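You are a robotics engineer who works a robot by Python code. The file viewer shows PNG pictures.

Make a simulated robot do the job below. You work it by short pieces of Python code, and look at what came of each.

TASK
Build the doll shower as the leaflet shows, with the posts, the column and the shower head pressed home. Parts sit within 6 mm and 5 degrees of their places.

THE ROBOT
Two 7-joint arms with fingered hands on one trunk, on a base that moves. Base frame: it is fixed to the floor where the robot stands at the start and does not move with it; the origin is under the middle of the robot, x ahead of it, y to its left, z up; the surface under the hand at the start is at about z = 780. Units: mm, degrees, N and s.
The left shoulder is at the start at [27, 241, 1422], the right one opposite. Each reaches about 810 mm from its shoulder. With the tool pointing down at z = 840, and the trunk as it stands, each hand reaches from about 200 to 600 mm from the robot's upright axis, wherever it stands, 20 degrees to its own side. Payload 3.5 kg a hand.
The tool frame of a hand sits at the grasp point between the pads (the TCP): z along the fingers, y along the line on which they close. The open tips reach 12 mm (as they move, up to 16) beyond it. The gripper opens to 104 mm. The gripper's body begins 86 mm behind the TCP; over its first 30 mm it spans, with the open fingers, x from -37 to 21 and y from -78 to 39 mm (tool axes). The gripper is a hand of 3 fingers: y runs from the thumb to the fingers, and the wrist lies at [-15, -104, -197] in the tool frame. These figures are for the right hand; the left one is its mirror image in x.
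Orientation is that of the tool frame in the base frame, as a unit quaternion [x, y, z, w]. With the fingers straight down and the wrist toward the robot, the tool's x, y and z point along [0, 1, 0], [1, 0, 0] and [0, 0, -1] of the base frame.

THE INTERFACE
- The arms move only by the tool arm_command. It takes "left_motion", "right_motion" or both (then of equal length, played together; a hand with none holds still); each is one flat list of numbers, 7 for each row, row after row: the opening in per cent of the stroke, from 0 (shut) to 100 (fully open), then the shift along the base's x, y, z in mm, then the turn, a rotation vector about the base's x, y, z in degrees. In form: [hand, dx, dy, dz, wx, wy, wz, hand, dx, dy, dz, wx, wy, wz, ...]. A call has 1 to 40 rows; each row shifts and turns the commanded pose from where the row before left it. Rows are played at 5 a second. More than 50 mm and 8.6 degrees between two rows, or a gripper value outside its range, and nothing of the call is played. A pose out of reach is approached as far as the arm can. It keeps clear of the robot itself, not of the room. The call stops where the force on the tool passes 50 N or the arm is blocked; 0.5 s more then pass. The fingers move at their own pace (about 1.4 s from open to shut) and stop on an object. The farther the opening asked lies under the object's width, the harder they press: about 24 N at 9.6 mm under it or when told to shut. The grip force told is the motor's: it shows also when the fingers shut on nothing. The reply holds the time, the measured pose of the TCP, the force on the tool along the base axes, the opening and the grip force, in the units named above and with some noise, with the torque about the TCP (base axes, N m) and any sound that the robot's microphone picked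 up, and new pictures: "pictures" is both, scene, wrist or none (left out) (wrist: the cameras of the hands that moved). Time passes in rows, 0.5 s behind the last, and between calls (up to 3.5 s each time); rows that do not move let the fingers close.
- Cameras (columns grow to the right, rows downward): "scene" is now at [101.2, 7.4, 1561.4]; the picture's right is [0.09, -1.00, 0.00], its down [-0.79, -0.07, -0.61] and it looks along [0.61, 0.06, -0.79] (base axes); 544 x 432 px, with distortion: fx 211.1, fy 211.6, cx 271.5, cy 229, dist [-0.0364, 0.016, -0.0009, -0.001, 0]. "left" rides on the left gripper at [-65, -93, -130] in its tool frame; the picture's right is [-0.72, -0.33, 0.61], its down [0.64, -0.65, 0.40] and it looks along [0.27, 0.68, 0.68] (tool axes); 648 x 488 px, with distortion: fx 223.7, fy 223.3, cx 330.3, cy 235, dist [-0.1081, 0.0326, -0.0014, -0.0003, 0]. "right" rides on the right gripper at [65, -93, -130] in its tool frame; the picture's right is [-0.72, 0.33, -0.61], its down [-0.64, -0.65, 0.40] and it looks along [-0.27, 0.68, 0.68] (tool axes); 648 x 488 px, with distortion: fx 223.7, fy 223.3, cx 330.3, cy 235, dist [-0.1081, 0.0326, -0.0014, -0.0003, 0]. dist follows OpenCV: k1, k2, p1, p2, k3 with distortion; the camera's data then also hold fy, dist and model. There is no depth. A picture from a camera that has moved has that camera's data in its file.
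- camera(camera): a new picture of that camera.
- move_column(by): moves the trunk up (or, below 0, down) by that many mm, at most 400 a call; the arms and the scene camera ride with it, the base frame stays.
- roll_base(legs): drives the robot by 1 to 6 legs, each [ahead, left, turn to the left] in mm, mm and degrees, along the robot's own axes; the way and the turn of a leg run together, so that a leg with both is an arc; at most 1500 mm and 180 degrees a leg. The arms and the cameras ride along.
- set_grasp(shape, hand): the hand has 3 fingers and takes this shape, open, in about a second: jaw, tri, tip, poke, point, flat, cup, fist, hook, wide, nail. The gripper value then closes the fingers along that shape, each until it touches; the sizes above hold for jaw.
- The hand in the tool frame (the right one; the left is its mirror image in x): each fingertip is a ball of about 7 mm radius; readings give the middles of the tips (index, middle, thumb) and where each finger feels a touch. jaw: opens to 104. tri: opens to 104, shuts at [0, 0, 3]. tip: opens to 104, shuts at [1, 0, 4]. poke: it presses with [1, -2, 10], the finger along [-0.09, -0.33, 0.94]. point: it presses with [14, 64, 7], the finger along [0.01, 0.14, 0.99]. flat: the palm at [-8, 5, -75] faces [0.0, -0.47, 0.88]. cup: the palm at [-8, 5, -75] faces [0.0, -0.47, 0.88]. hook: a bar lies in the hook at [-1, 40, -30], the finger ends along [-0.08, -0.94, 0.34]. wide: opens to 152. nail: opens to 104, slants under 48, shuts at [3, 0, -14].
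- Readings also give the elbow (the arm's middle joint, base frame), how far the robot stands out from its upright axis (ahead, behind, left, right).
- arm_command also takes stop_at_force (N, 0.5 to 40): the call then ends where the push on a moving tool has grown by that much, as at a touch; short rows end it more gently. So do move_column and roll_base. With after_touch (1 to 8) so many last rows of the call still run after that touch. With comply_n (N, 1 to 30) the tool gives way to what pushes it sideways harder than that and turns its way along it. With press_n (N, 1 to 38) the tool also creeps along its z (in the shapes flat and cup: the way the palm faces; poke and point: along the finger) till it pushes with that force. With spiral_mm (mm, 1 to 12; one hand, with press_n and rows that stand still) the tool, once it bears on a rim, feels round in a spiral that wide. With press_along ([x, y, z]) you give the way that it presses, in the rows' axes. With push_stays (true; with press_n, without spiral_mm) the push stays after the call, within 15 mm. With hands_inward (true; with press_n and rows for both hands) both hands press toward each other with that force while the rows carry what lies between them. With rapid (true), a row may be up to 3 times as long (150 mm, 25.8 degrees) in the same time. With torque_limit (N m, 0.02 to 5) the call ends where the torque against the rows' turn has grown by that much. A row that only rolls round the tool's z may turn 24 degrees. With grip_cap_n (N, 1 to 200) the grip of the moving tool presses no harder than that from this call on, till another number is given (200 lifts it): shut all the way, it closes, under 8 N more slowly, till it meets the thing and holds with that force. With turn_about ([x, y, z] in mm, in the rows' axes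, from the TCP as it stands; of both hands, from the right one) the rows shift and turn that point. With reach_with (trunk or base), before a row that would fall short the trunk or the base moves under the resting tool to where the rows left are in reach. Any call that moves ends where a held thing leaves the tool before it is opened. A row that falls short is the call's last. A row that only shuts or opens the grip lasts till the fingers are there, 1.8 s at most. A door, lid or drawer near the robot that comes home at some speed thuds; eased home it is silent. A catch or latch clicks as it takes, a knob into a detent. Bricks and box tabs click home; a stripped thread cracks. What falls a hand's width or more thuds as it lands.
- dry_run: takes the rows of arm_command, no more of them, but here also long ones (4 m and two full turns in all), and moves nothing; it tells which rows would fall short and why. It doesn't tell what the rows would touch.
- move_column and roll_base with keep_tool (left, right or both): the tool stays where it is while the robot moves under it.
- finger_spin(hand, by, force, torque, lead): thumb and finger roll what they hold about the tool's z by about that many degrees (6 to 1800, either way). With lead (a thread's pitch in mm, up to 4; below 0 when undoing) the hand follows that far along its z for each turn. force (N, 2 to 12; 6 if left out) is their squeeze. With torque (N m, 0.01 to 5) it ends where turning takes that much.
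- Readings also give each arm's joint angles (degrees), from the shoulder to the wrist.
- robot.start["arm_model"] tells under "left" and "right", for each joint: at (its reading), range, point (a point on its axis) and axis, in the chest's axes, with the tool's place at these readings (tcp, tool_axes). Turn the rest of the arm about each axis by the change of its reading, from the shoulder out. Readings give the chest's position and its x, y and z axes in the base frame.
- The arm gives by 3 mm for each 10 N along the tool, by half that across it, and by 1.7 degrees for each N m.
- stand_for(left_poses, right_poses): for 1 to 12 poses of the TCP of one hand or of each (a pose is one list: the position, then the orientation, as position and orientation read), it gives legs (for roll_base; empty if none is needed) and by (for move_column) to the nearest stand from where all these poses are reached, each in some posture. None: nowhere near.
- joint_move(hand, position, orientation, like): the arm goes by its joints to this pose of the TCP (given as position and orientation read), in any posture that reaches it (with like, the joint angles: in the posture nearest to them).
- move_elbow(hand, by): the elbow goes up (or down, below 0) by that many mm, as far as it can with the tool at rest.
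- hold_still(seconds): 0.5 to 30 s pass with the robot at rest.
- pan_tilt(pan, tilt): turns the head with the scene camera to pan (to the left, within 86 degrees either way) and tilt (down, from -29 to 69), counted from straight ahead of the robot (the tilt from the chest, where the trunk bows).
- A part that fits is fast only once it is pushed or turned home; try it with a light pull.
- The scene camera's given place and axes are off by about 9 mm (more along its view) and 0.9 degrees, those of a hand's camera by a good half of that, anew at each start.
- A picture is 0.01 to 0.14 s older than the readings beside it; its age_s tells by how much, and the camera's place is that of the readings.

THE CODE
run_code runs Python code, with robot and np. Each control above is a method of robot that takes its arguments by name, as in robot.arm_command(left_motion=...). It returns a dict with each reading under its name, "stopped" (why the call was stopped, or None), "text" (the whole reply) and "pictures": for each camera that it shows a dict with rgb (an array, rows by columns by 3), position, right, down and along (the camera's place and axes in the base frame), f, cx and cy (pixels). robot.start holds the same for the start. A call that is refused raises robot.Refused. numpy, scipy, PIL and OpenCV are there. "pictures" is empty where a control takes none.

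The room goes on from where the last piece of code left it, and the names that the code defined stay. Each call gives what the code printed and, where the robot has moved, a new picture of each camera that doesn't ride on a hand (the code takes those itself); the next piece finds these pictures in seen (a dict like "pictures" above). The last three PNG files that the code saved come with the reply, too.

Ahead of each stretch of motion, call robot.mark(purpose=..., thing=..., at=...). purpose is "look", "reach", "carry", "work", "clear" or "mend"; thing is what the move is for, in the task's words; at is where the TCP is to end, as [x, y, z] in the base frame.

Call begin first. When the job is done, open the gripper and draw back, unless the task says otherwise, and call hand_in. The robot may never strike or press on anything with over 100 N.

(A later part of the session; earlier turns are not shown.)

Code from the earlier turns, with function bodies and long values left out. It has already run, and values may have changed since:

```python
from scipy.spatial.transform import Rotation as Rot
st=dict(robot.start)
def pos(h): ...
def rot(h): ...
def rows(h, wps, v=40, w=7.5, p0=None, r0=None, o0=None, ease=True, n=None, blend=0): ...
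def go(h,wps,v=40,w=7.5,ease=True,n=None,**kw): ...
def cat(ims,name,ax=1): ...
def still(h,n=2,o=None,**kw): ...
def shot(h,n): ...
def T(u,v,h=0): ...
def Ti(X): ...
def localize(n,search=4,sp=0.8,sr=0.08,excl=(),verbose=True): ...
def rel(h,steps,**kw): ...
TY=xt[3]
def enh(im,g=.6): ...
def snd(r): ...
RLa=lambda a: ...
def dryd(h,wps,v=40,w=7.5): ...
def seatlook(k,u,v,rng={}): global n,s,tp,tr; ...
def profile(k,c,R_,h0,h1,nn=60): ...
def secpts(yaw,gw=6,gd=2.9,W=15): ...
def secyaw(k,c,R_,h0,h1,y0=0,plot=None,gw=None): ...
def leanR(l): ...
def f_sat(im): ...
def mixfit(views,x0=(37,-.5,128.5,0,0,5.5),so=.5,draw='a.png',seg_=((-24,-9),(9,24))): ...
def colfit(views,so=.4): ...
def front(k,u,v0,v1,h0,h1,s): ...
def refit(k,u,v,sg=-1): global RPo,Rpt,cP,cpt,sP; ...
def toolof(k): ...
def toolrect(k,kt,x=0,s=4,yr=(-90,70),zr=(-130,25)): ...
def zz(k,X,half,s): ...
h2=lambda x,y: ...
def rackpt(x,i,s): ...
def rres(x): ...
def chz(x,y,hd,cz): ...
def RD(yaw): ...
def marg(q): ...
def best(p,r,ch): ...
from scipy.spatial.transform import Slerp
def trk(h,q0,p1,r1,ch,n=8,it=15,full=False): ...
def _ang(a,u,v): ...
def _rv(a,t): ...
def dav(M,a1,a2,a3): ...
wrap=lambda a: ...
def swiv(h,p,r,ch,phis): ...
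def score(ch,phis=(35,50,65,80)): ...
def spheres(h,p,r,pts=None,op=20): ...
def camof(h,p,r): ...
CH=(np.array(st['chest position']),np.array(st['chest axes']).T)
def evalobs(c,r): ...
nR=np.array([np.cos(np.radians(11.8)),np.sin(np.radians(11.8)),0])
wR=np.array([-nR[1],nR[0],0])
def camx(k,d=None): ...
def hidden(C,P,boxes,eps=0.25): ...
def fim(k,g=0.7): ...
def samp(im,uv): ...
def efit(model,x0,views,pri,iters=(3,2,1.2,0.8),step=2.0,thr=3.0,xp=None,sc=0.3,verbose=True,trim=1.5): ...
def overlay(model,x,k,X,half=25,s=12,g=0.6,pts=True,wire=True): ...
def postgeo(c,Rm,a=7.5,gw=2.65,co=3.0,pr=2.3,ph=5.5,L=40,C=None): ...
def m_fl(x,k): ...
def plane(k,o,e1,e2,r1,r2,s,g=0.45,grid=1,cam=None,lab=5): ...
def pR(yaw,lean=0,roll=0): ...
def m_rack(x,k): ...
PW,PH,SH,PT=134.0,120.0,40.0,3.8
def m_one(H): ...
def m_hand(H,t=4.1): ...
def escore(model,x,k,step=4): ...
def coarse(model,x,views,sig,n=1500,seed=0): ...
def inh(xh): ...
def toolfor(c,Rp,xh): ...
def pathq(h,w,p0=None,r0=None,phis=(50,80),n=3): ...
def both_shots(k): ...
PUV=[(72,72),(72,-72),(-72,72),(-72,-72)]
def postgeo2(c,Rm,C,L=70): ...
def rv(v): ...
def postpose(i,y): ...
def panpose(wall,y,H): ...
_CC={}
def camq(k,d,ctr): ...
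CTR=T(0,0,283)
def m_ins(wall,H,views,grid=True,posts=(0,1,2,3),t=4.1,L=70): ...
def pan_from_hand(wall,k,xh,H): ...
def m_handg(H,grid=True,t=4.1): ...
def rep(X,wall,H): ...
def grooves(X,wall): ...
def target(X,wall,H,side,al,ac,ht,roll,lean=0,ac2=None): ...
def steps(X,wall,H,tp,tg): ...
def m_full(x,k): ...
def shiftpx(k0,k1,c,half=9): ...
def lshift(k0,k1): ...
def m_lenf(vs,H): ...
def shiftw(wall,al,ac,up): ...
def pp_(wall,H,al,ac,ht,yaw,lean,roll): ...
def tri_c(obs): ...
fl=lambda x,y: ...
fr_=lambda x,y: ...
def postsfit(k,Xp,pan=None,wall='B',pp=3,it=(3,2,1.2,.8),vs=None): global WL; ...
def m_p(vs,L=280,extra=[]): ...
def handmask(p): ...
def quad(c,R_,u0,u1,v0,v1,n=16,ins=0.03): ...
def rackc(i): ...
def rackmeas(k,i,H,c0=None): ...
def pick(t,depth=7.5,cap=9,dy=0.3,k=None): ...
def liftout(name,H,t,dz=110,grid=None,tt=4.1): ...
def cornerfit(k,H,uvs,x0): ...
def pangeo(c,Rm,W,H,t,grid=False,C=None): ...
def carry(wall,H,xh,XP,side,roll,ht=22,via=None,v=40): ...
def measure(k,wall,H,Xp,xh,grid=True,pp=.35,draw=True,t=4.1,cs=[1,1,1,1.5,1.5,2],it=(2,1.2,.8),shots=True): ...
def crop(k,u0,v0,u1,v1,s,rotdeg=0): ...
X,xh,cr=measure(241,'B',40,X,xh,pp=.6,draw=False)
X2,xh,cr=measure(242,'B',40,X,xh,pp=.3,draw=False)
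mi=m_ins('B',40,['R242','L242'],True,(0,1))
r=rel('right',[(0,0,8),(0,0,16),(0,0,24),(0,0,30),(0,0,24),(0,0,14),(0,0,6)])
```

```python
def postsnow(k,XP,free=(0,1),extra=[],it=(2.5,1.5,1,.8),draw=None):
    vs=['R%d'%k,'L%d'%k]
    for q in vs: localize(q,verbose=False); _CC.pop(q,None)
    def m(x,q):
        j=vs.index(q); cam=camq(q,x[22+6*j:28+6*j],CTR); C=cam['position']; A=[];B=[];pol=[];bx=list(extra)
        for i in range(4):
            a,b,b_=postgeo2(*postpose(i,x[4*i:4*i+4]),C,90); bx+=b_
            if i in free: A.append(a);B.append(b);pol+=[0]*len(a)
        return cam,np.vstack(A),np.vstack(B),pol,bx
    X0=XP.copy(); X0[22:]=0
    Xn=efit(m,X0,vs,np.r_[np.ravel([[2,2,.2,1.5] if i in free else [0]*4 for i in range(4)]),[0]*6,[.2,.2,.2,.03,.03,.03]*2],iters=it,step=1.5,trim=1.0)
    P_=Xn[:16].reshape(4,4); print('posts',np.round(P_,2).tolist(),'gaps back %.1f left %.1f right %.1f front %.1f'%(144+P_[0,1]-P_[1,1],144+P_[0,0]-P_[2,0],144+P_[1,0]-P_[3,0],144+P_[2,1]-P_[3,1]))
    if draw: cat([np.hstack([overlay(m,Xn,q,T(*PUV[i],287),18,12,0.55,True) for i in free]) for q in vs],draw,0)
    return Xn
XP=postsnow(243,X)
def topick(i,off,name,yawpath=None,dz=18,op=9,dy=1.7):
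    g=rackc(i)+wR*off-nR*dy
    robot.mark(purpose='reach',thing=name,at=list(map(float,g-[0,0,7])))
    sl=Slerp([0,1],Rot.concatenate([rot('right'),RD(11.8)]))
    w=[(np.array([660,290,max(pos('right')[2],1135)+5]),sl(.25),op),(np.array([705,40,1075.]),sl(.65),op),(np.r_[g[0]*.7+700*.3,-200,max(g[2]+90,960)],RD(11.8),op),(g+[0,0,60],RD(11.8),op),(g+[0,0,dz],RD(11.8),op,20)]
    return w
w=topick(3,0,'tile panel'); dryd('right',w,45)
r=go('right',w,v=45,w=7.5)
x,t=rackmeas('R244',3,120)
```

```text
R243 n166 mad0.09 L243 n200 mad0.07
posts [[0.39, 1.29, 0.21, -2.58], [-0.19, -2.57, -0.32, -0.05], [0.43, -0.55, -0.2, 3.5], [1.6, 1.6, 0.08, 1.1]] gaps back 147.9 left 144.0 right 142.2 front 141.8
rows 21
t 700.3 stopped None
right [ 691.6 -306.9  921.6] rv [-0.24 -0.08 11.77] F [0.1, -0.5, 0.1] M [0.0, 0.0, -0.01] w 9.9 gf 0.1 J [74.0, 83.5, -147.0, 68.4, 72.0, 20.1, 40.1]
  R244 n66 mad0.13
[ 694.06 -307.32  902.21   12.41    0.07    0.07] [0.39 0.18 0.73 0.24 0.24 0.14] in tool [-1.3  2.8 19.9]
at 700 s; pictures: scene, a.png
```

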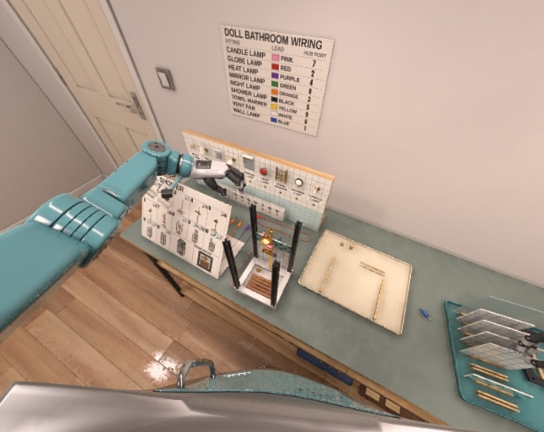

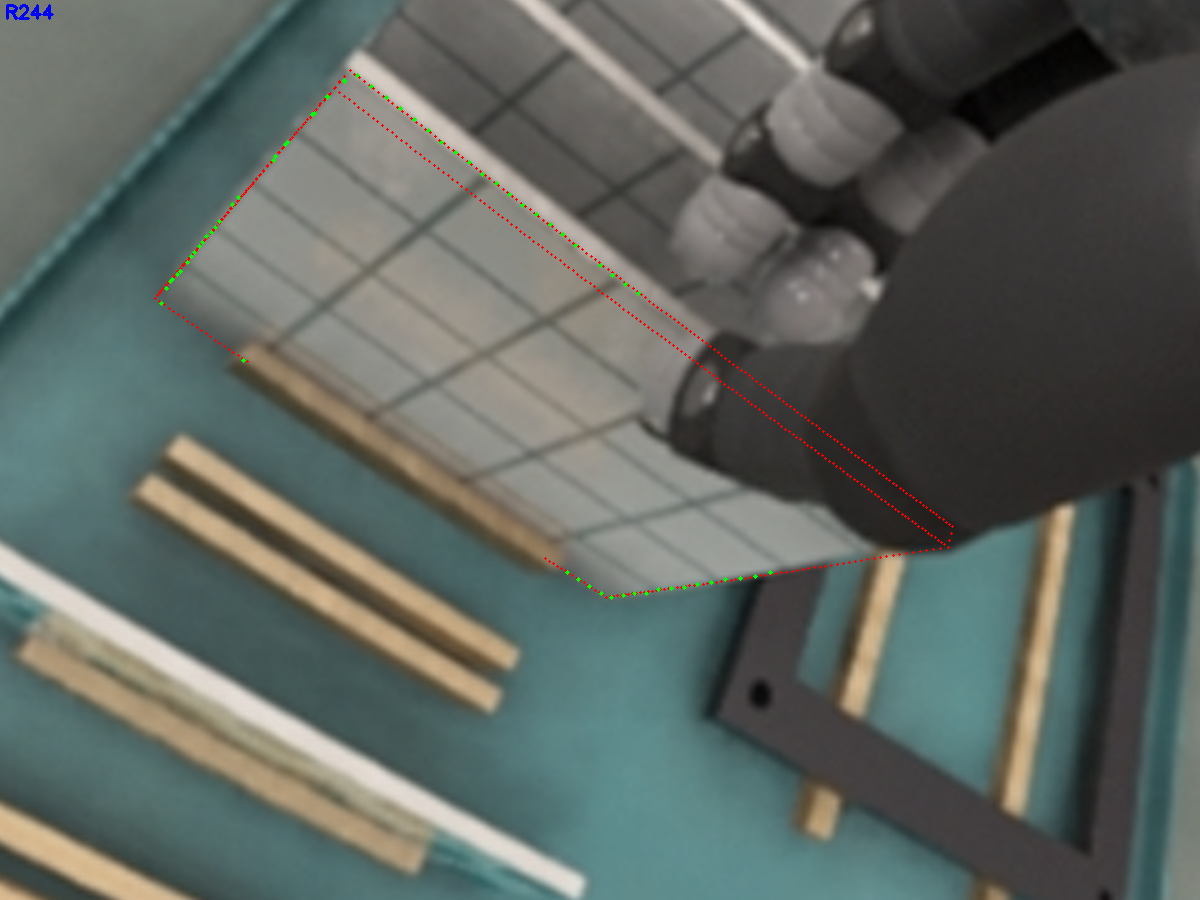

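```python
def m_one(H,grid=True,t=4.1):
    def m(x,k):
        cam=camx(k); Rm=pR(x[3],x[4],x[5]); a,b,p_,b_=pangeo(x[:3],Rm,PW,H,t,grid,np.array(cam['position'])); b_=b_+[(x[:3]+Rm[:,2]*(H-6),Rm,[42,7,6])]
        return cam,a,b,p_,b_
    return m
def rackmeas(k,i,H,c0=None,sh=True,grid=True,t=4.1):
    if sh: shot('right',k)
    m=m_one(H,grid,t); x0=np.r_[rackc(i) if c0 is None else c0,11.8,0,0]
    def md(y,k):
        x=x0.copy(); x[3:]+=y[3:]; x[:3]+=nR*(y[0]+H*np.radians(y[4]))+wR*y[1]+[0,0,y[2]]; md.x=x; return m(x,k)
    y=coarse(md,np.zeros(6),[k],[2,2,1,.7,3,0],600); y=efit(md,y,[k],[2,2,1,1,2,.3],iters=(1.5,1,.8),step=3,xp=np.zeros(6)); md(y,k); x=md.x
    tp,tr=toolof(k); t=tr.inv().apply(x[:3]-tp); print(np.round(x,2),np.round(efit.sd,2),'in tool',np.round(t,1))
    cat([overlay(m,x,k,(300,300),(120,100),5,0.9)],'a.png')
    return x,t
x,t=rackmeas('R244',3,120,sh=False)
print(st['right_elbow'],st['chest position'])
for ph_,o in zip(range(20,141,15),swiv('right',pos('right'),rot('right'),CH,range(20,141,15))):
    q=o[0]; print(ph_,np.round(q),'alt sh',np.round(wrap(np.array([q[0]+180,180-q[1],q[2]+180]))),np.round(o[2]))
```

```text
R244 n269 mad0.09
[ 696.05 -305.99  904.31   11.72    1.46   -0.11] [0.16 0.14 0.4  0.09 0.11 0.11] in tool [-0.4  5.  17.8]
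[471.5, -277.8, 1362.3] [173.5, 175.5, 1400.5]
20 [ -3.  28.  59.  69.  46. -66. -52.] alt sh [ 177.  152. -121.] [ 367. -178. 1143.]
35 [-11.  32.  50.  69.  55. -59. -46.] alt sh [ 169.  148. -130.] [ 350. -207. 1158.]
50 [-18.  38.  42.  69.  64. -51. -40.] alt sh [ 162.  142. -138.] [ 340. -235. 1179.]
65 [-25.  44.  34.  69.  74. -43. -36.] alt sh [ 155.  136. -146.] [ 339. -261. 1205.]
80 [-31.  52.  25.  69.  84. -35. -33.] alt sh [ 149.  128. -155.] [ 344. -282. 1235.]
95 [-36.  59.  17.  69.  96. -26. -33.] alt sh [ 144.  121. -163.] [ 358. -297. 1265.]
110 [-40.  67.   8.  69. 113. -17. -39.] alt sh [ 140.  113. -172.] [ 378. -305. 1295.]
125 [-41.  75.  -3.  69. 149. -11. -64.] alt sh [139. 105. 177.] [ 403. -306. 1322.]
140 [ -29.   83.  -28.   69. -150.  -11. -113.] alt sh [151.  97. 152.] [ 431. -299. 1344.]
at 700 s; pictures: a.png
```

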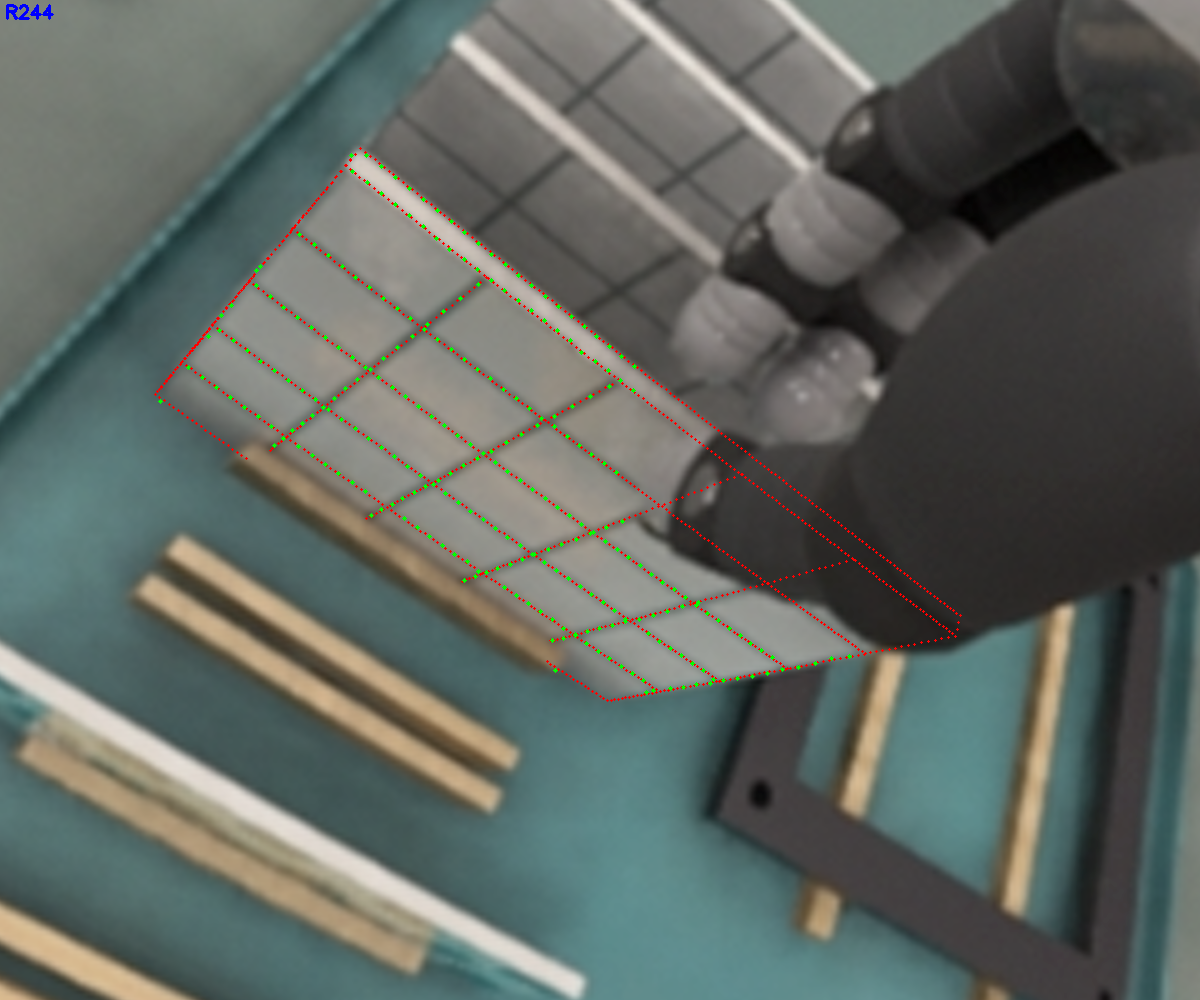

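```python
p_=pos('right'); r_=RD(11.8); g=p_+nR*3.0+[0,0,-25]
ph,Rh=toolfor(T(72,0,283.5+25+120),RD(TY),[0,-1,-7,-2,2,0])
wl=[(g,r_,9,8),(g+[0,0,16],r_,0,8),(g+[0,0,135]+wR*20,r_,0,30)]
wc=[(np.array([715,-30,1090.]),Slerp([0,1],Rot.concatenate([r_,Rh]))(.5),0),(np.array([680,230,ph[2]+8]),Rh,0),(ph,Rh,0,30)]
m_=rows('right',wl+wc,40,7.5); print(len(m_)//7); r=robot.dry_run(right_motion=list(map(float,np.ravel(m_)))); print(r['text'][:1200]); print([k for k in r if k not in('text','pictures')])
```

```text
32
every row is in reach
right fingertips at the last pose, as now bent (base frame): [[638.0, 436.0, 1220.0], [639.0, 420.0, 1221.0], [614.0, 429.0, 1221.0]]
['stopped', 'every row is in reach', 'right fingertips at the last pose, as now bent (base frame)']
at 700 s; pictures: scene
```

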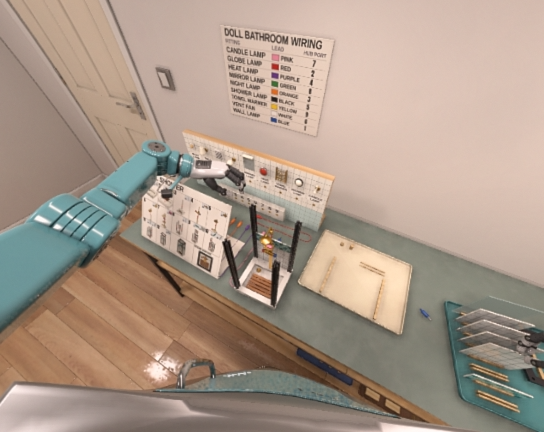

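```python
def pick2(t,depth=7.0,cap=10,dy=2.3,back=0):
    r0=rot('right'); d=t[2]+depth; Y=r0.apply([0,1,0]); z=lambda a:np.array([0,0,-a])
    d1=t[2]-2.8
    r=rel('right',[tuple(Y*(t[1]-dy)+z(d1*.5)),tuple(z(d1*.5)),tuple(-Y*back+z((d-d1)*.4)),tuple(z((d-d1)*.6))],stop_at_force=2.5)
    if r['stopped']: return r
    return still('right',3,o=0,grip_cap_n=cap)
r=pick2(t,back=2.5)
if not r['stopped'] and r['right_finger_force']>5:
    robot.mark(purpose='carry',thing='tile panel',at=list(map(float,T(72,0,274))))
    xh=liftout('R245',120,t,dz=135)
```

```text
t 701.8 stopped None
right [ 691.6 -306.1  897.1] rv [-0.24 -0.08 11.77] F [0.4, 0.6, -0.3] M [-0.01, -0.01, 0.03] w 9.9 gf 0.0 J [60.3, 78.6, -138.7, 62.9, 76.9, 23.8, 39.8]
t 703.2 stopped None
right [ 691.6 -306.   896.8] rv [-0.24 -0.08 11.77] F [0.3, -0.5, 0.5] M [0.0, -0.01, 0.02] w 2.9 gf 10.2 J [60.3, 78.6, -138.8, 62.9, 76.9, 23.9, 39.7]
  touch right [[4.3, 0.6, 4.6], [-11.2, 0.9, 3.7], [0.0, -3.4, 2.6]] tips [[5.5, 6.5, 4.0], [-10.4, 5.8, 2.6], [-0.1, -8.9, 2.3]]
t 705.2 stopped None
right [ 687.9 -287.2 1033.5] rv [-0.24 -0.08 11.77] F [0.3, -0.1, -0.5] M [0.03, 0.01, -0.02] w 2.2 gf 9.5 J [29.7, 105.4, -84.4, 91.8, 24.4, 4.7, 79.5]
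  touch right [[4.6, 1.0, 3.9], [-11.4, 1.4, 2.6], [0.1, -2.7, 1.9]] tips [[5.5, 6.5, 4.0], [-11.3, 7.4, 3.9], [0.3, -8.0, 1.8]]
  R245 n488 mad0.07
[-1.04 -1.24 -7.59 -1.36  2.39 -0.14] [0.07 0.14 0.21 0.06 0.06 0.06]
at 705 s; pictures: scene, a.png
```

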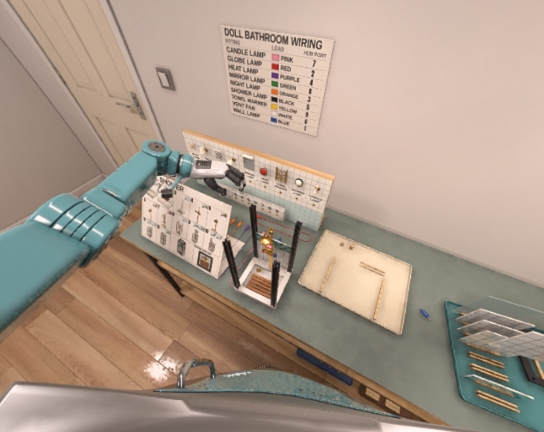

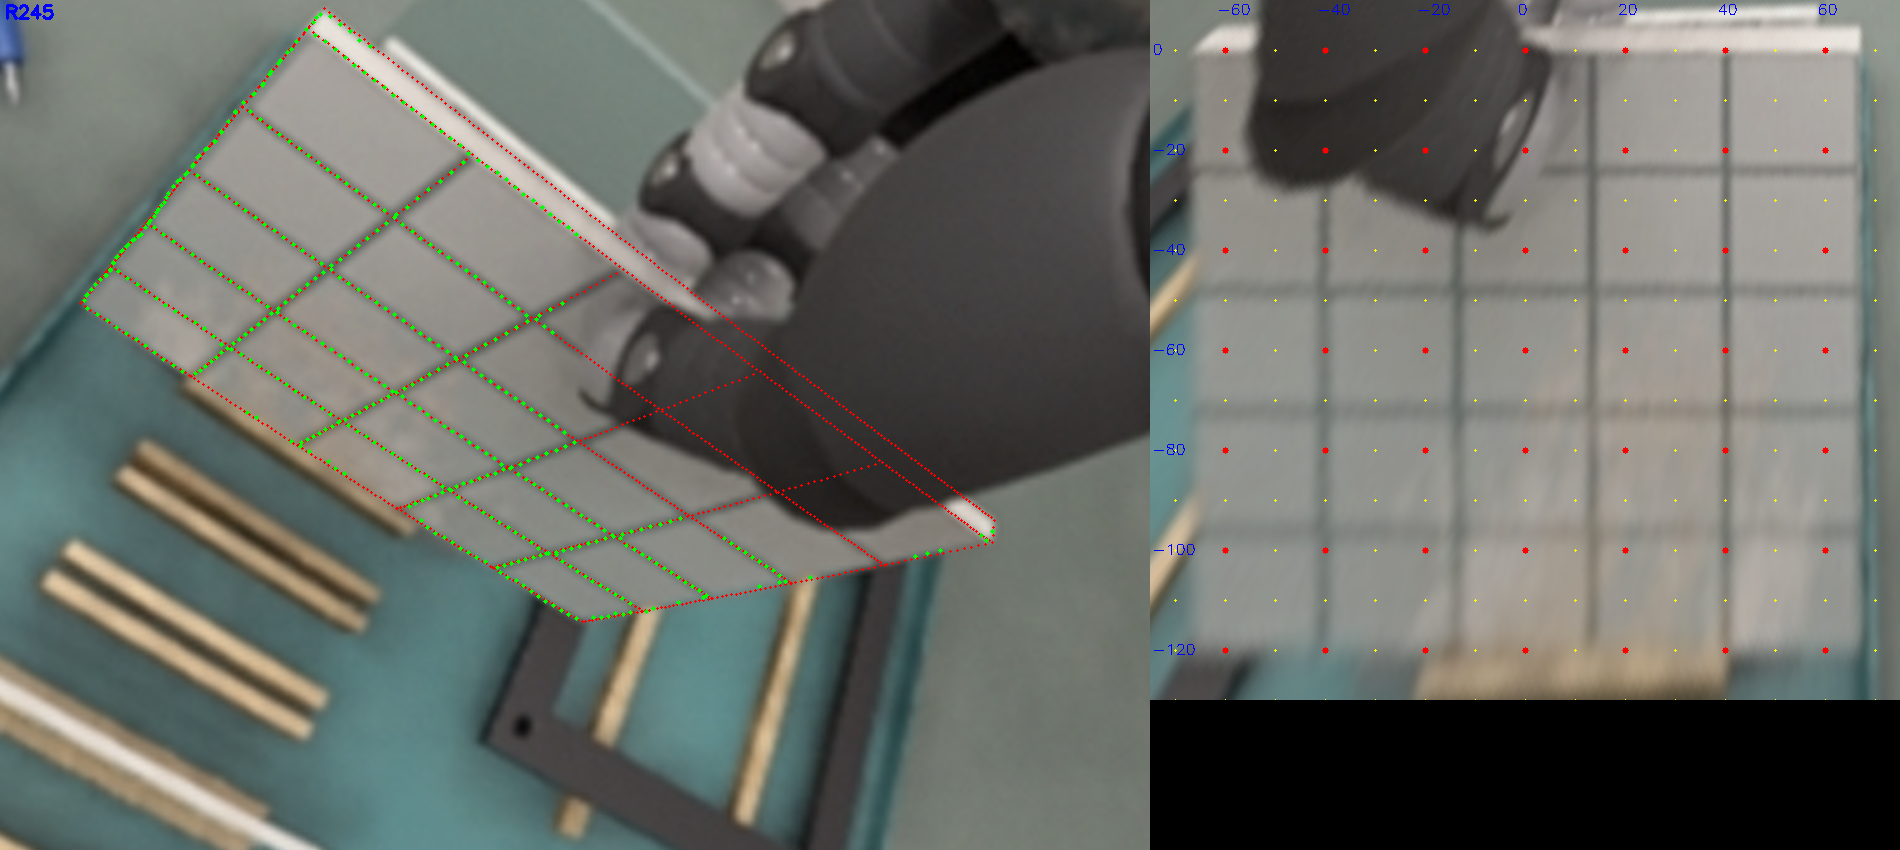

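```python
w=carry('B',120,xh,XP,-1,1.5,ht=22); print(np.round([a[0] for a in w]))
m_=rows('right',w,40,7.5); print(len(m_)//7); r=robot.dry_run(right_motion=list(map(float,np.ravel(m_)))); print(r['text'][:1500]); print(st['right_elbow'])
for ph_,o in zip(range(60,171,15),swiv('right',pos('right'),rot('right'),CH,range(60,171,15))):
    q=o[0]; print(ph_,np.round(q),'alt sh',np.round(wrap(np.array([q[0]+180,180-q[1],q[2]+180]))),np.round(o[2]))
```

```text
[[ 715.  -30. 1087.]
 [ 680.  230. 1230.]
 [ 627.  426. 1222.]]
22
every row is in reach
right fingertips at the last pose, as now bent (base frame): [[632.0, 430.0, 1219.0], [635.0, 414.0, 1218.0], [619.0, 424.0, 1220.0]]
[412.5, -305.2, 1444.1]
60 [-34.  44.  49.  92.  65. -59. -18.] alt sh [ 146.  136. -131.] [ 312. -279. 1225.]
75 [-46.  51.  47.  92.  72. -48. -13.] alt sh [ 134.  129. -133.] [ 312. -304. 1267.]
90 [-59.  59.  47.  92.  79. -38.  -9.] alt sh [ 121.  121. -133.] [ 321. -321. 1313.]
105 [-76.  65.  51.  92.  87. -26.  -7.] alt sh [ 104.  115. -129.] [ 340. -329. 1358.]
120 [-99.  71.  62.  92.  98. -15.  -8.] alt sh [  81.  109. -118.] [ 366. -327. 1399.]
135 [-134.   74.   84.   92.  138.   -5.  -38.] alt sh [ 46. 106. -96.] [ 399. -316. 1435.]
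150 [-171.   73.  110.   92. -112.   -9. -139.] alt sh [  9. 107. -70.] [ 435. -295. 1461.]
165 [ 161.   68.  125.   92.  -93.  -20. -148.] alt sh [-19. 112. -55.] [ 472. -268. 1478.]
at 705 s; pictures: scene
```

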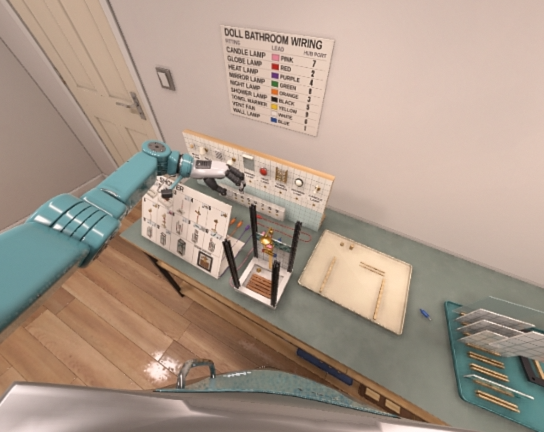

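```python
import inspect
robot.mark(purpose='carry',thing='tile panel',at=list(map(float,w[-1][0])))
r=go('right',w,v=36)
print(r['stopped']); print(r['text'][-900:])
```

```text
t 710.5 stopped None
right [ 627.2  424.  1224. ] rv [ 1.38 -2.35  4.94] F [-0.5, -0.8, -1.3] M [0.04, -0.01, 0.0] w 2.0 gf 9.5 J [85.8, 2.1, -80.0, 81.6, 43.1, -102.3, 93.2]
  touch right [[6.6, 0.9, 3.1], [-11.3, 1.9, 2.4], [0.1, -3.3, 3.0]] tips [[5.7, 4.7, 3.3], [-11.3, 7.4, 3.9], [0.3, -8.0, 1.8]]
None
es: [60.2, 20.1, -38.0, 33.5, 109.7, -74.9, -95.2]
left_elbow: [274.4, 593.3, 1268.7]
right_position: [627.2, 424.0, 1224.0]
right_orientation: [0.676, 0.737, 0.023, 0.006]
right_wrist_force: [-0.5, -0.8, -1.3]
right_moment: [0.04, -0.01, 0.0]
right_grip_width: 2.0
right_finger_force: 9.5
right_shape: jaw
right_fingertips: [[5.7, 4.7, 3.3], [-11.3, 7.4, 3.9], [0.3, -8.0, 1.8]]
right_touch: [[6.6, 0.9, 3.1], [-11.3, 1.9, 2.4], [0.1, -3.3, 3.0]]
right_joint angles: [85.8, 2.1, -80.0, 81.6, 43.1, -102.3, 93.2]
right_elbow: [561.0, 121.7, 1374.5]
right joints allow a turn about the tool's z of: [50.0, -140.0]
trunk travel left (down, up): [-495.0, 259.0]
robot x, y, heading: [167.1, 172.5, 27.1]
stands out: [617.0, 240.0, 403.0, 298.0]
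chest position: [173.7, 174.7, 1401.9]
chest axes: [[0.8922, 0.4511, -0.024], [-0.4512, 0.8924, 0.0001], [0.0214, 0.0107, 0.9997]]
head pan, tilt: [5.1, 52.1]
at 710 s; pictures: scene
```

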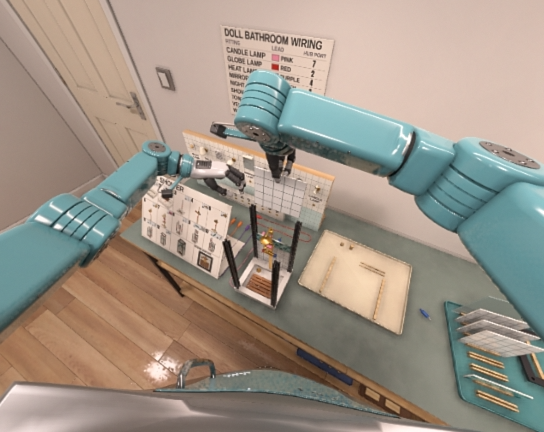

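```python
X,xh,cr=measure(246,'B',120,XP,xh,pp=.8,cs=[1,1,1.5,3,3,4])
```

```text
in hand [-0.6  -0.91 -6.88 -3.36  3.39  0.53] loc [ 0.65 -0.09  1.18 -0.1   0.05 -0.01]
  R246 n540 mad0.08 L246 n511 mad0.09
posts [[0.39, 1.39, 0.22, -2.5], [-0.31, -2.39, -0.33, 0.06], [0.43, -0.55, -0.2, 3.5], [1.6, 1.6, 0.08, 1.1]]
panel [-4.46 -2.01 23.97 -2.5   1.1   1.71] sd [0.29 0.26 0.23 0.06 0.06 0.08] cams [ 0.37 -0.15 -0.08 -0.01  0.03  0.07 -0.4   0.05  0.06 -0.01 -0.02 -0.07]
  corner at BL along -5.95 across -5.07 height 25.73
  corner at BR along -1.98 across 1.19 height 22.26
at 710 s; pictures: a.png
```

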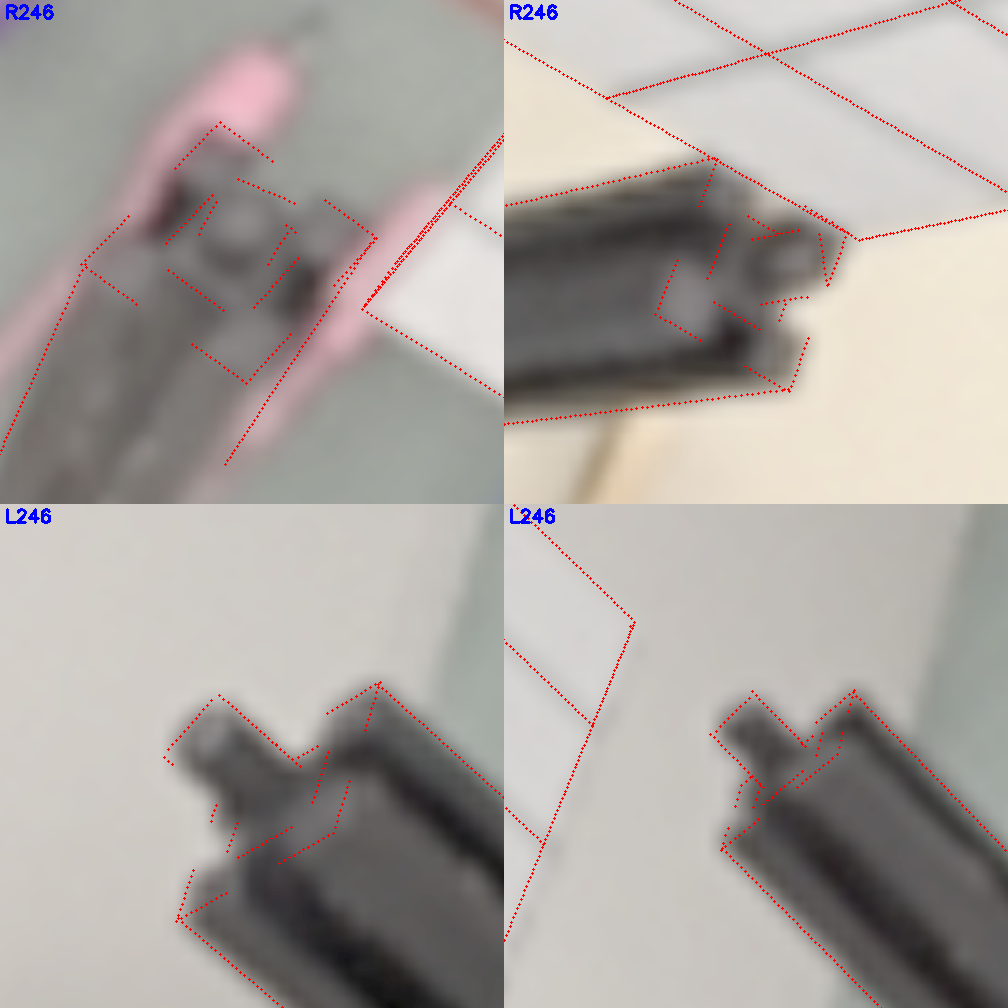

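```python
S_=steps(X,'B',120,toolof('R246')[0],[(target(X,'B',120,-1,1.8,0,9,1.5),4),(target(X,'B',120,-1,1.8,0,4.5,1.5),2)])
print(np.round(S_,2))
r=rel('right',S_,stop_at_force=2.5)
X,xh,cr=measure(247,'B',120,X,xh)
```

```text
[[-0.19  1.02 -3.37 -0.02 -0.28 -0.67]
 [-0.19  1.03 -3.37 -0.02 -0.28 -0.67]
 [-0.19  1.03 -3.37 -0.02 -0.28 -0.67]
 [-0.19  1.04 -3.37 -0.02 -0.28 -0.67]
 [ 0.    0.   -2.25 -0.    0.    0.  ]
 [ 0.    0.   -2.25  0.    0.    0.  ]]
t 712.0 stopped None
right [ 626.1  427.8 1206. ] rv [ 1.54 -3.48  1.94] F [0.1, -0.1, -1.1] M [0.02, 0.03, 0.01] w 2.1 gf 9.9 J [84.0, 0.2, -81.6, 79.3, 40.5, -102.5, 96.4]
  touch right [[6.7, 1.3, 2.0], [-11.8, 2.0, 2.7], [0.7, -3.3, 2.9]] tips [[5.7, 4.7, 3.3], [-11.3, 7.4, 3.9], [0.9, -7.8, 1.8]]
in hand [-0.31 -0.64 -6.79 -2.21  3.77  0.34] loc [ 0.64 -0.92  0.6  -0.12  0.02  0.02]
  R247 n552 mad0.09 L247 n612 mad0.07
posts [[0.37, 1.43, 0.23, -2.44], [-0.28, -2.42, -0.31, 0.14], [0.43, -0.55, -0.2, 3.5], [1.6, 1.6, 0.08, 1.1]]
panel [0.31 0.11 4.57 1.72 0.48 1.66] sd [0.22 0.19 0.22 0.06 0.06 0.06] cams [ 0.28 -0.17 -0.63  0.06  0.03  0.03 -0.35  0.18  0.41 -0.05 -0.02 -0.03]
  corner at BL along -1.19 across 1.97 height 6.26
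  corner at BR along 2.79 across -1.62 height 2.89
at 712 s; pictures: scene, a.png
```

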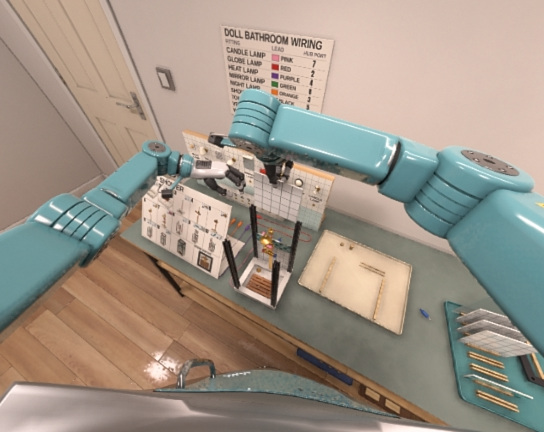

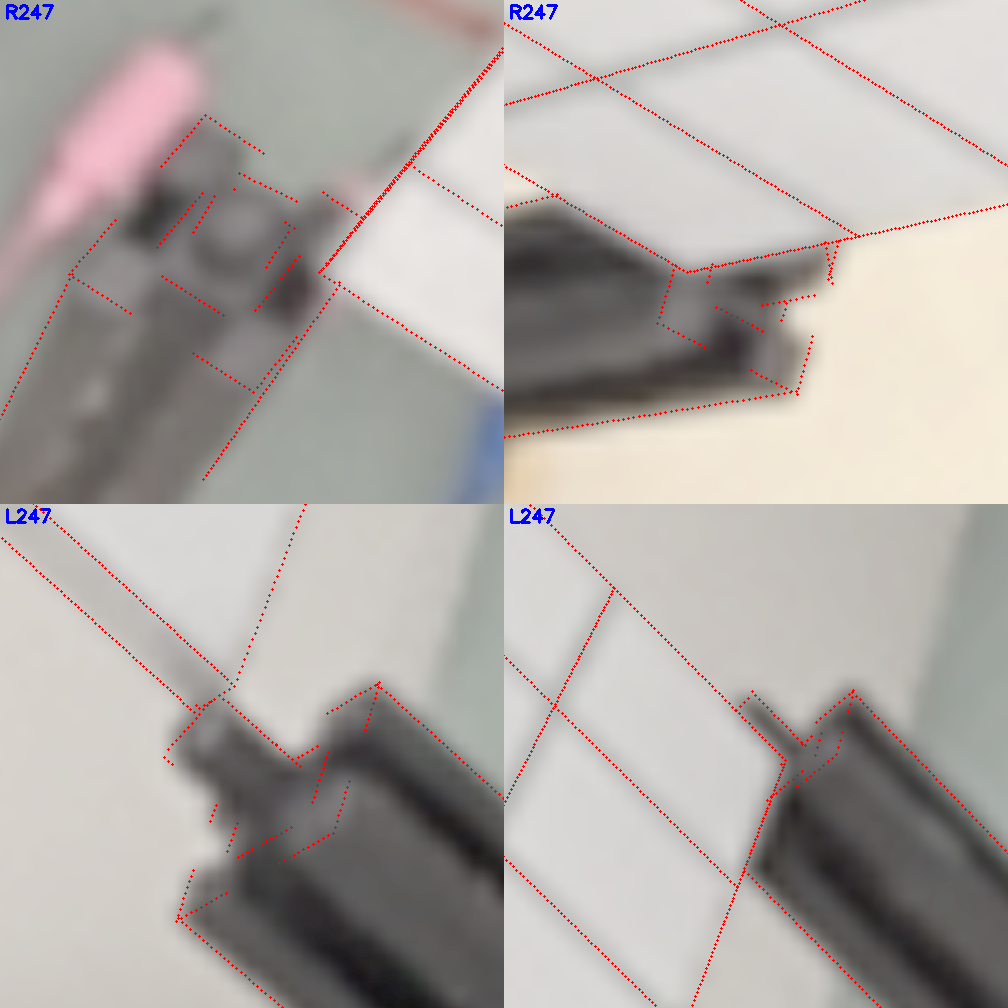

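```python
S_=steps(X,'B',120,toolof('R247')[0],[(target(X,'B',120,-1,1.8,0,2.5,1.6,lean=0.3),2)])
print(np.round(S_,2))
r=rel('right',S_,stop_at_force=2.5)
X,xh,cr=measure(248,'B',120,X,xh)
```

```text
[[-0.19 -0.43 -0.23 -0.02 -0.09  0.76]
 [-0.19 -0.43 -0.23 -0.02 -0.09  0.76]]
t 712.7 stopped None
right [ 624.8  429.1 1204.9] rv [ 1.46 -3.4   3.16] F [-0.1, -0.2, -1.7] M [0.02, 0.0, 0.02] w 2.1 gf 10.0 J [83.9, 0.7, -81.6, 80.5, 40.4, -102.0, 95.8]
  touch right [[5.5, 0.7, 2.8], [-10.8, 2.3, 3.0], [1.8, -3.0, 2.5]] tips [[5.7, 4.7, 3.3], [-11.3, 7.4, 3.9], [0.9, -7.8, 1.8]]
in hand [-0.27 -0.84 -7.26 -2.28  4.02  0.46] loc [ 1.45 -0.74 -0.48 -0.1  -0.04  0.04]
  R248 n539 mad0.09 L248 n622 mad0.07
posts [[0.38, 1.38, 0.26, -2.27], [-0.3, -2.41, -0.29, 0.26], [0.43, -0.55, -0.2, 3.5], [1.6, 1.6, 0.08, 1.1]]
panel [ 0.58 -2.02  4.51  0.37  0.68  1.77] sd [0.22 0.2  0.22 0.06 0.06 0.06] cams [ 0.39 -0.16 -0.76  0.04  0.04  0.02 -0.42  0.21  0.43 -0.05 -0.02 -0.02]
  corner at BL along -0.84 across -1.75 height 6.30
  corner at BR along 3.03 across -2.16 height 2.69
at 713 s; pictures: scene, a.png
```

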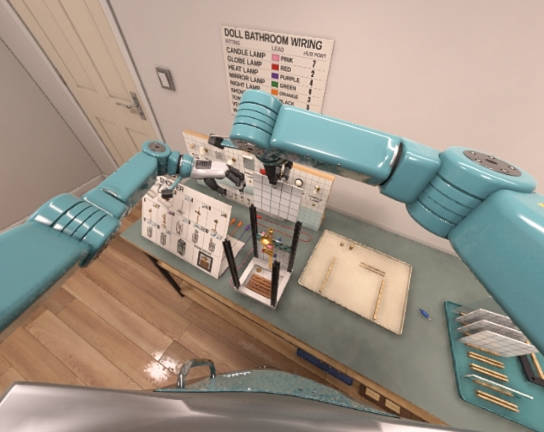

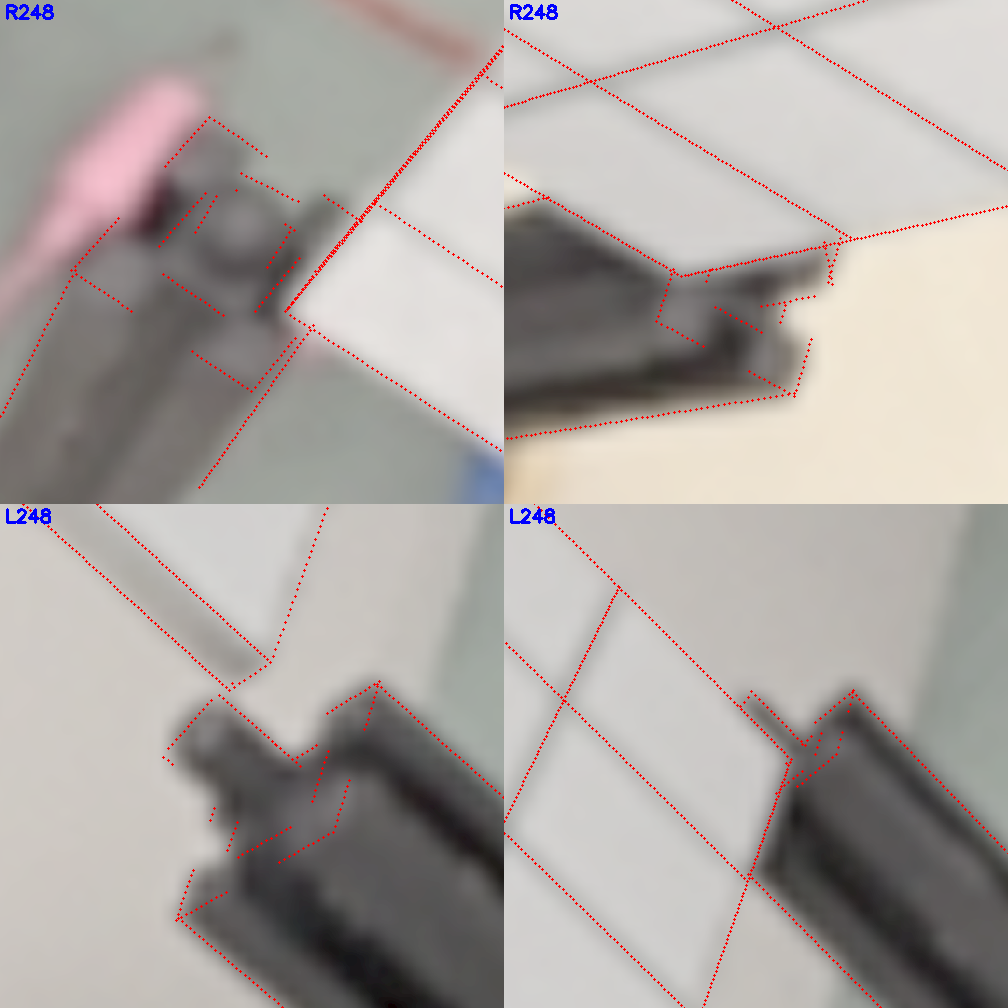

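```python
r=rel('right',[shiftw('B',-.7,1.05,-.4),shiftw('B',-.7,1.05,-.4)],stop_at_force=2.5)
X,xh,cr=measure(249,'B',120,X,xh)
```

```text
t 713.6 stopped None
right [ 628.3  426.6 1204.2] rv [ 1.46 -3.4   3.16] F [-0.5, -0.3, -1.0] M [0.0, 0.0, -0.02] w 2.1 gf 10.1 J [83.9, 1.1, -81.6, 80.5, 40.4, -101.8, 95.5]
  touch right [[6.2, 0.9, 3.4], [-10.6, 2.4, 2.3], [0.6, -2.7, 3.1]] tips [[5.7, 4.7, 3.3], [-11.3, 7.4, 3.9], [0.9, -7.8, 1.8]]
in hand [-0.28 -0.78 -7.04 -2.24  3.85  0.42] loc [ 1.77 -0.85  0.57 -0.1  -0.07  0.04]
  R249 n565 mad0.10 L249 n616 mad0.07
posts [[0.35, 1.49, 0.28, -1.88], [-0.29, -2.47, -0.28, 0.32], [0.43, -0.55, -0.2, 3.5], [1.6, 1.6, 0.08, 1.1]]
panel [-1.44  0.76  3.78  0.39  0.57  1.73] sd [0.22 0.19 0.21 0.06 0.06 0.06] cams [ 0.34 -0.32 -0.69  0.05  0.04  0.02 -0.38  0.24  0.48 -0.06 -0.02 -0.04]
  corner at BL along -2.97 across 1.05 height 5.50
  corner at BR along 1.06 across 0.61 height 1.99
at 714 s; pictures: scene, a.png
```

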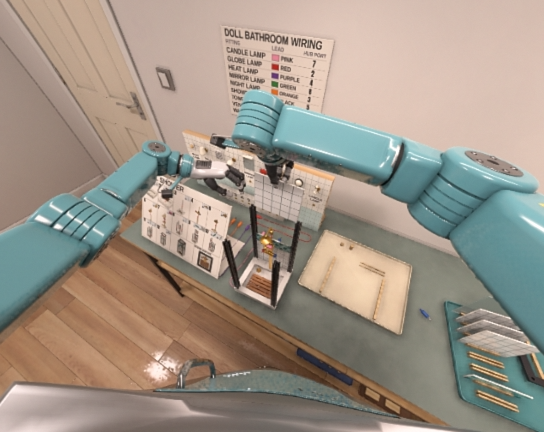

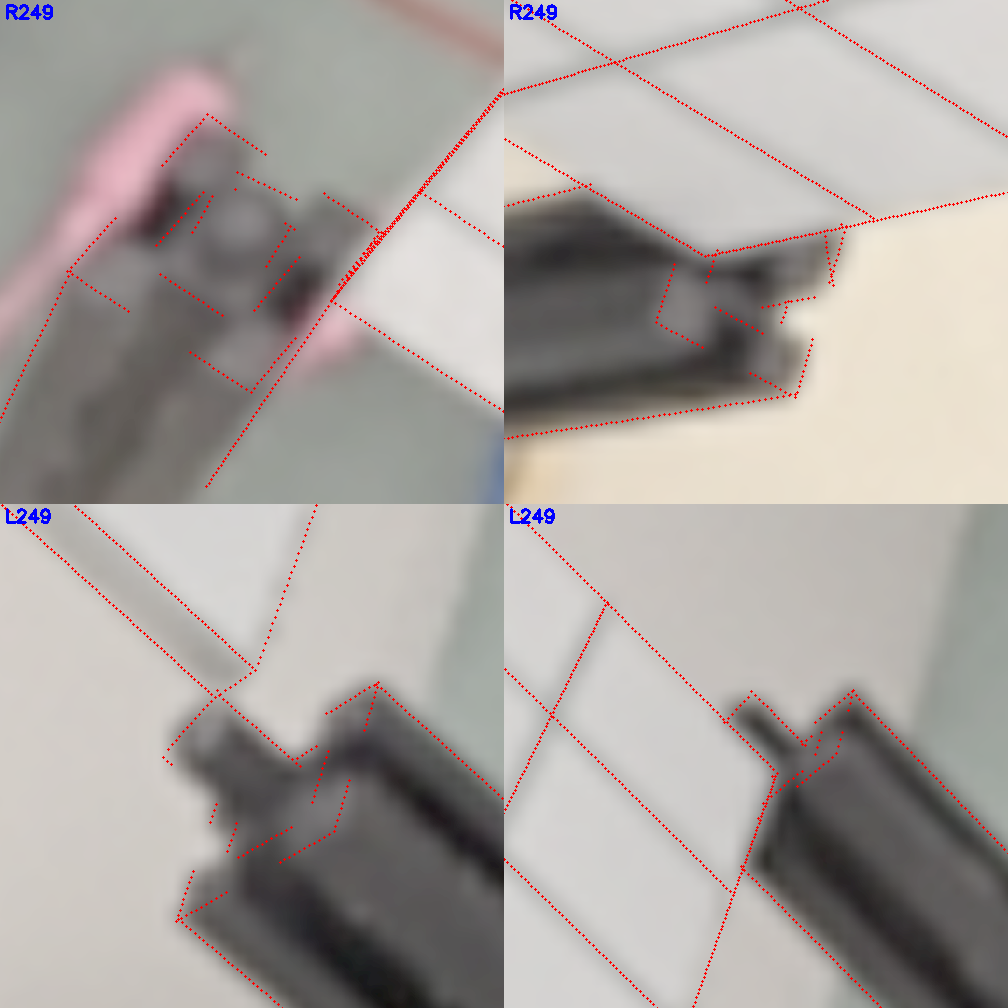

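```python
r=rel('right',[shiftw('B',.6,-.65,-.7),shiftw('B',0,0,-1.7),shiftw('B',0,0,-1.7)],stop_at_force=2.0)
X,xh,cr=measure(250,'B',120,X,xh)
```

```text
t 714.4 stopped None
right [ 627.7  426.  1200.4] rv [ 1.46 -3.4   3.16] F [0.0, 0.0, -1.0] M [0.01, 0.03, -0.01] w 1.4 gf 9.8 J [83.4, 1.1, -81.8, 80.4, 40.0, -101.5, 95.7]
  touch right [[6.2, 0.8, 3.2], [-10.6, 2.1, 3.3], [0.5, -3.1, 2.7]] tips [[5.7, 4.7, 3.3], [-11.3, 7.4, 3.9], [0.8, -7.6, 3.1]]
in hand [-0.49 -0.59 -6.43 -2.42  4.15  0.27] loc [ 1.1   0.32 -1.04 -0.04 -0.04 -0.01]
  R250 n564 mad0.10 L250 n599 mad0.07
posts [[0.35, 1.5, 0.29, -1.61], [-0.25, -2.47, -0.26, 0.41], [0.43, -0.55, -0.2, 3.5], [1.6, 1.6, 0.08, 1.1]]
panel [-1.82  0.33 -0.43  0.17  0.82  1.6 ] sd [0.22 0.19 0.22 0.06 0.06 0.06] cams [ 0.25 -0.23 -0.67  0.06  0.03  0.03 -0.32  0.22  0.47 -0.06 -0.02 -0.04]
  corner at BL along -3.36 across 0.34 height 1.12
  corner at BR along 0.68 across 0.39 height -2.08
at 714 s; pictures: scene, a.png
```

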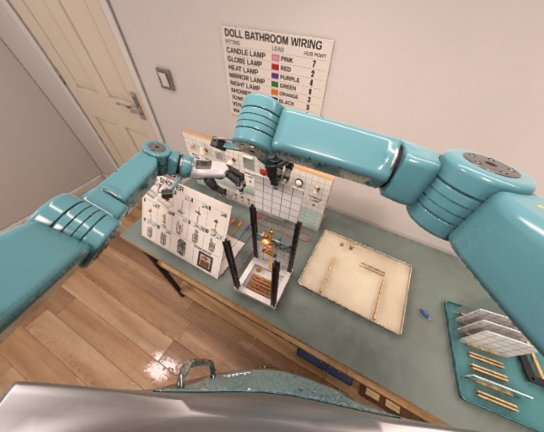

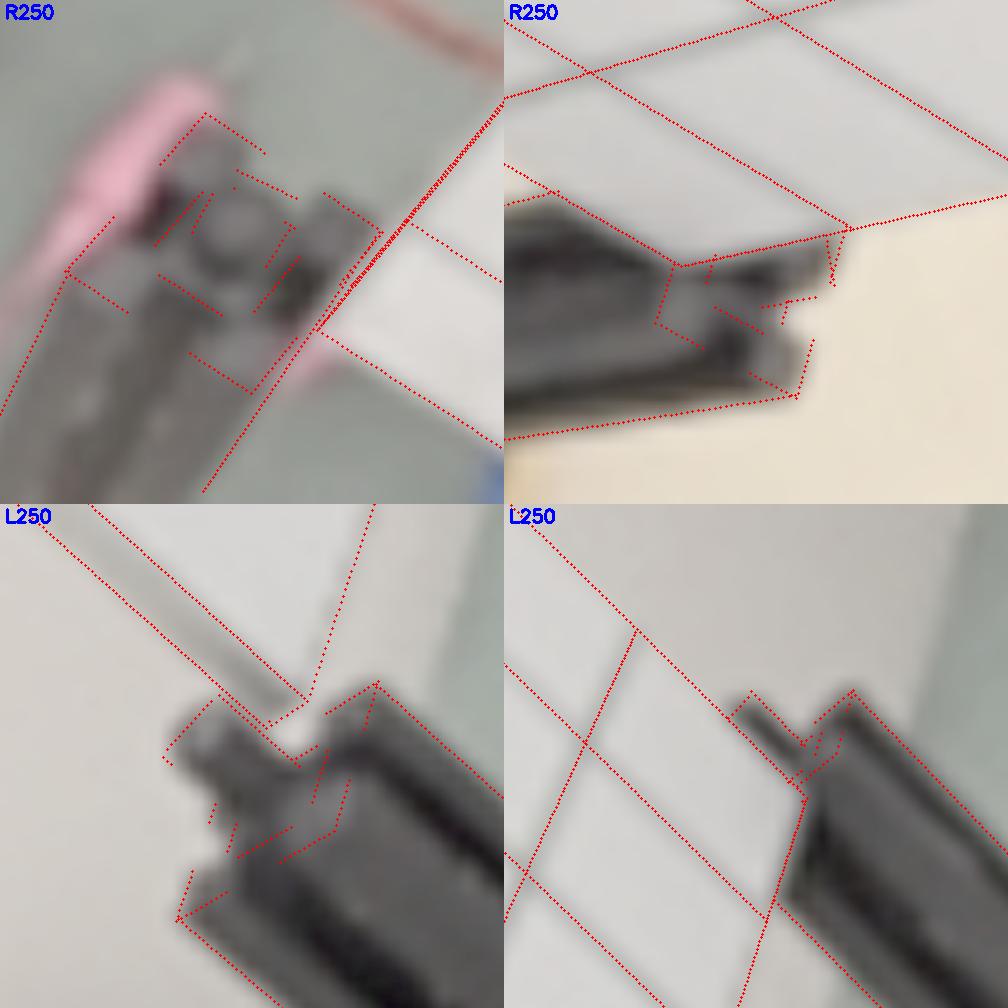

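```python
r=rel('right',[shiftw('B',1.2,-.3,-.3),shiftw('B',0,0,-2),shiftw('B',0,0,-2.5),shiftw('B',0,0,-2.5)],stop_at_force=2.0)
X,xh,cr=measure(251,'B',120,X,xh)
```

```text
t 715.5 stopped None
right [ 626.4  428.2 1192.7] rv [ 1.38 -3.32  3.16] F [0.0, 0.1, -0.1] M [0.02, 0.03, 0.0] w 1.4 gf 9.5 J [82.7, 0.8, -82.3, 79.8, 39.4, -100.9, 95.9]
  touch right [[6.4, 1.7, 2.6], [-11.0, 2.2, 3.0], [0.9, -4.3, 3.7]] tips [[5.7, 4.7, 3.3], [-11.3, 7.4, 3.9], [0.8, -7.6, 3.1]]
in hand [-0.46 -0.78 -6.63 -2.5   3.85  0.25] loc [ 1.08 -0.34  0.07 -0.04 -0.02 -0.03]
  R251 n550 mad0.10 L251 n588 mad0.07
posts [[0.3, 1.54, 0.31, -1.55], [-0.1, -2.52, -0.26, 0.42], [0.43, -0.55, -0.2, 3.5], [1.6, 1.6, 0.08, 1.1]]
panel [-0.17  0.31 -8.45  0.15  0.58  1.5 ] sd [0.22 0.19 0.21 0.06 0.06 0.06] cams [ 0.24 -0.16 -0.47  0.06  0.01  0.04 -0.37  0.2   0.34 -0.06 -0.01 -0.05]
  corner at BL along -1.73 across 0.34 height -7.04
  corner at BR along 2.38 across 0.25 height -9.99
at 716 s; pictures: scene, a.png
```

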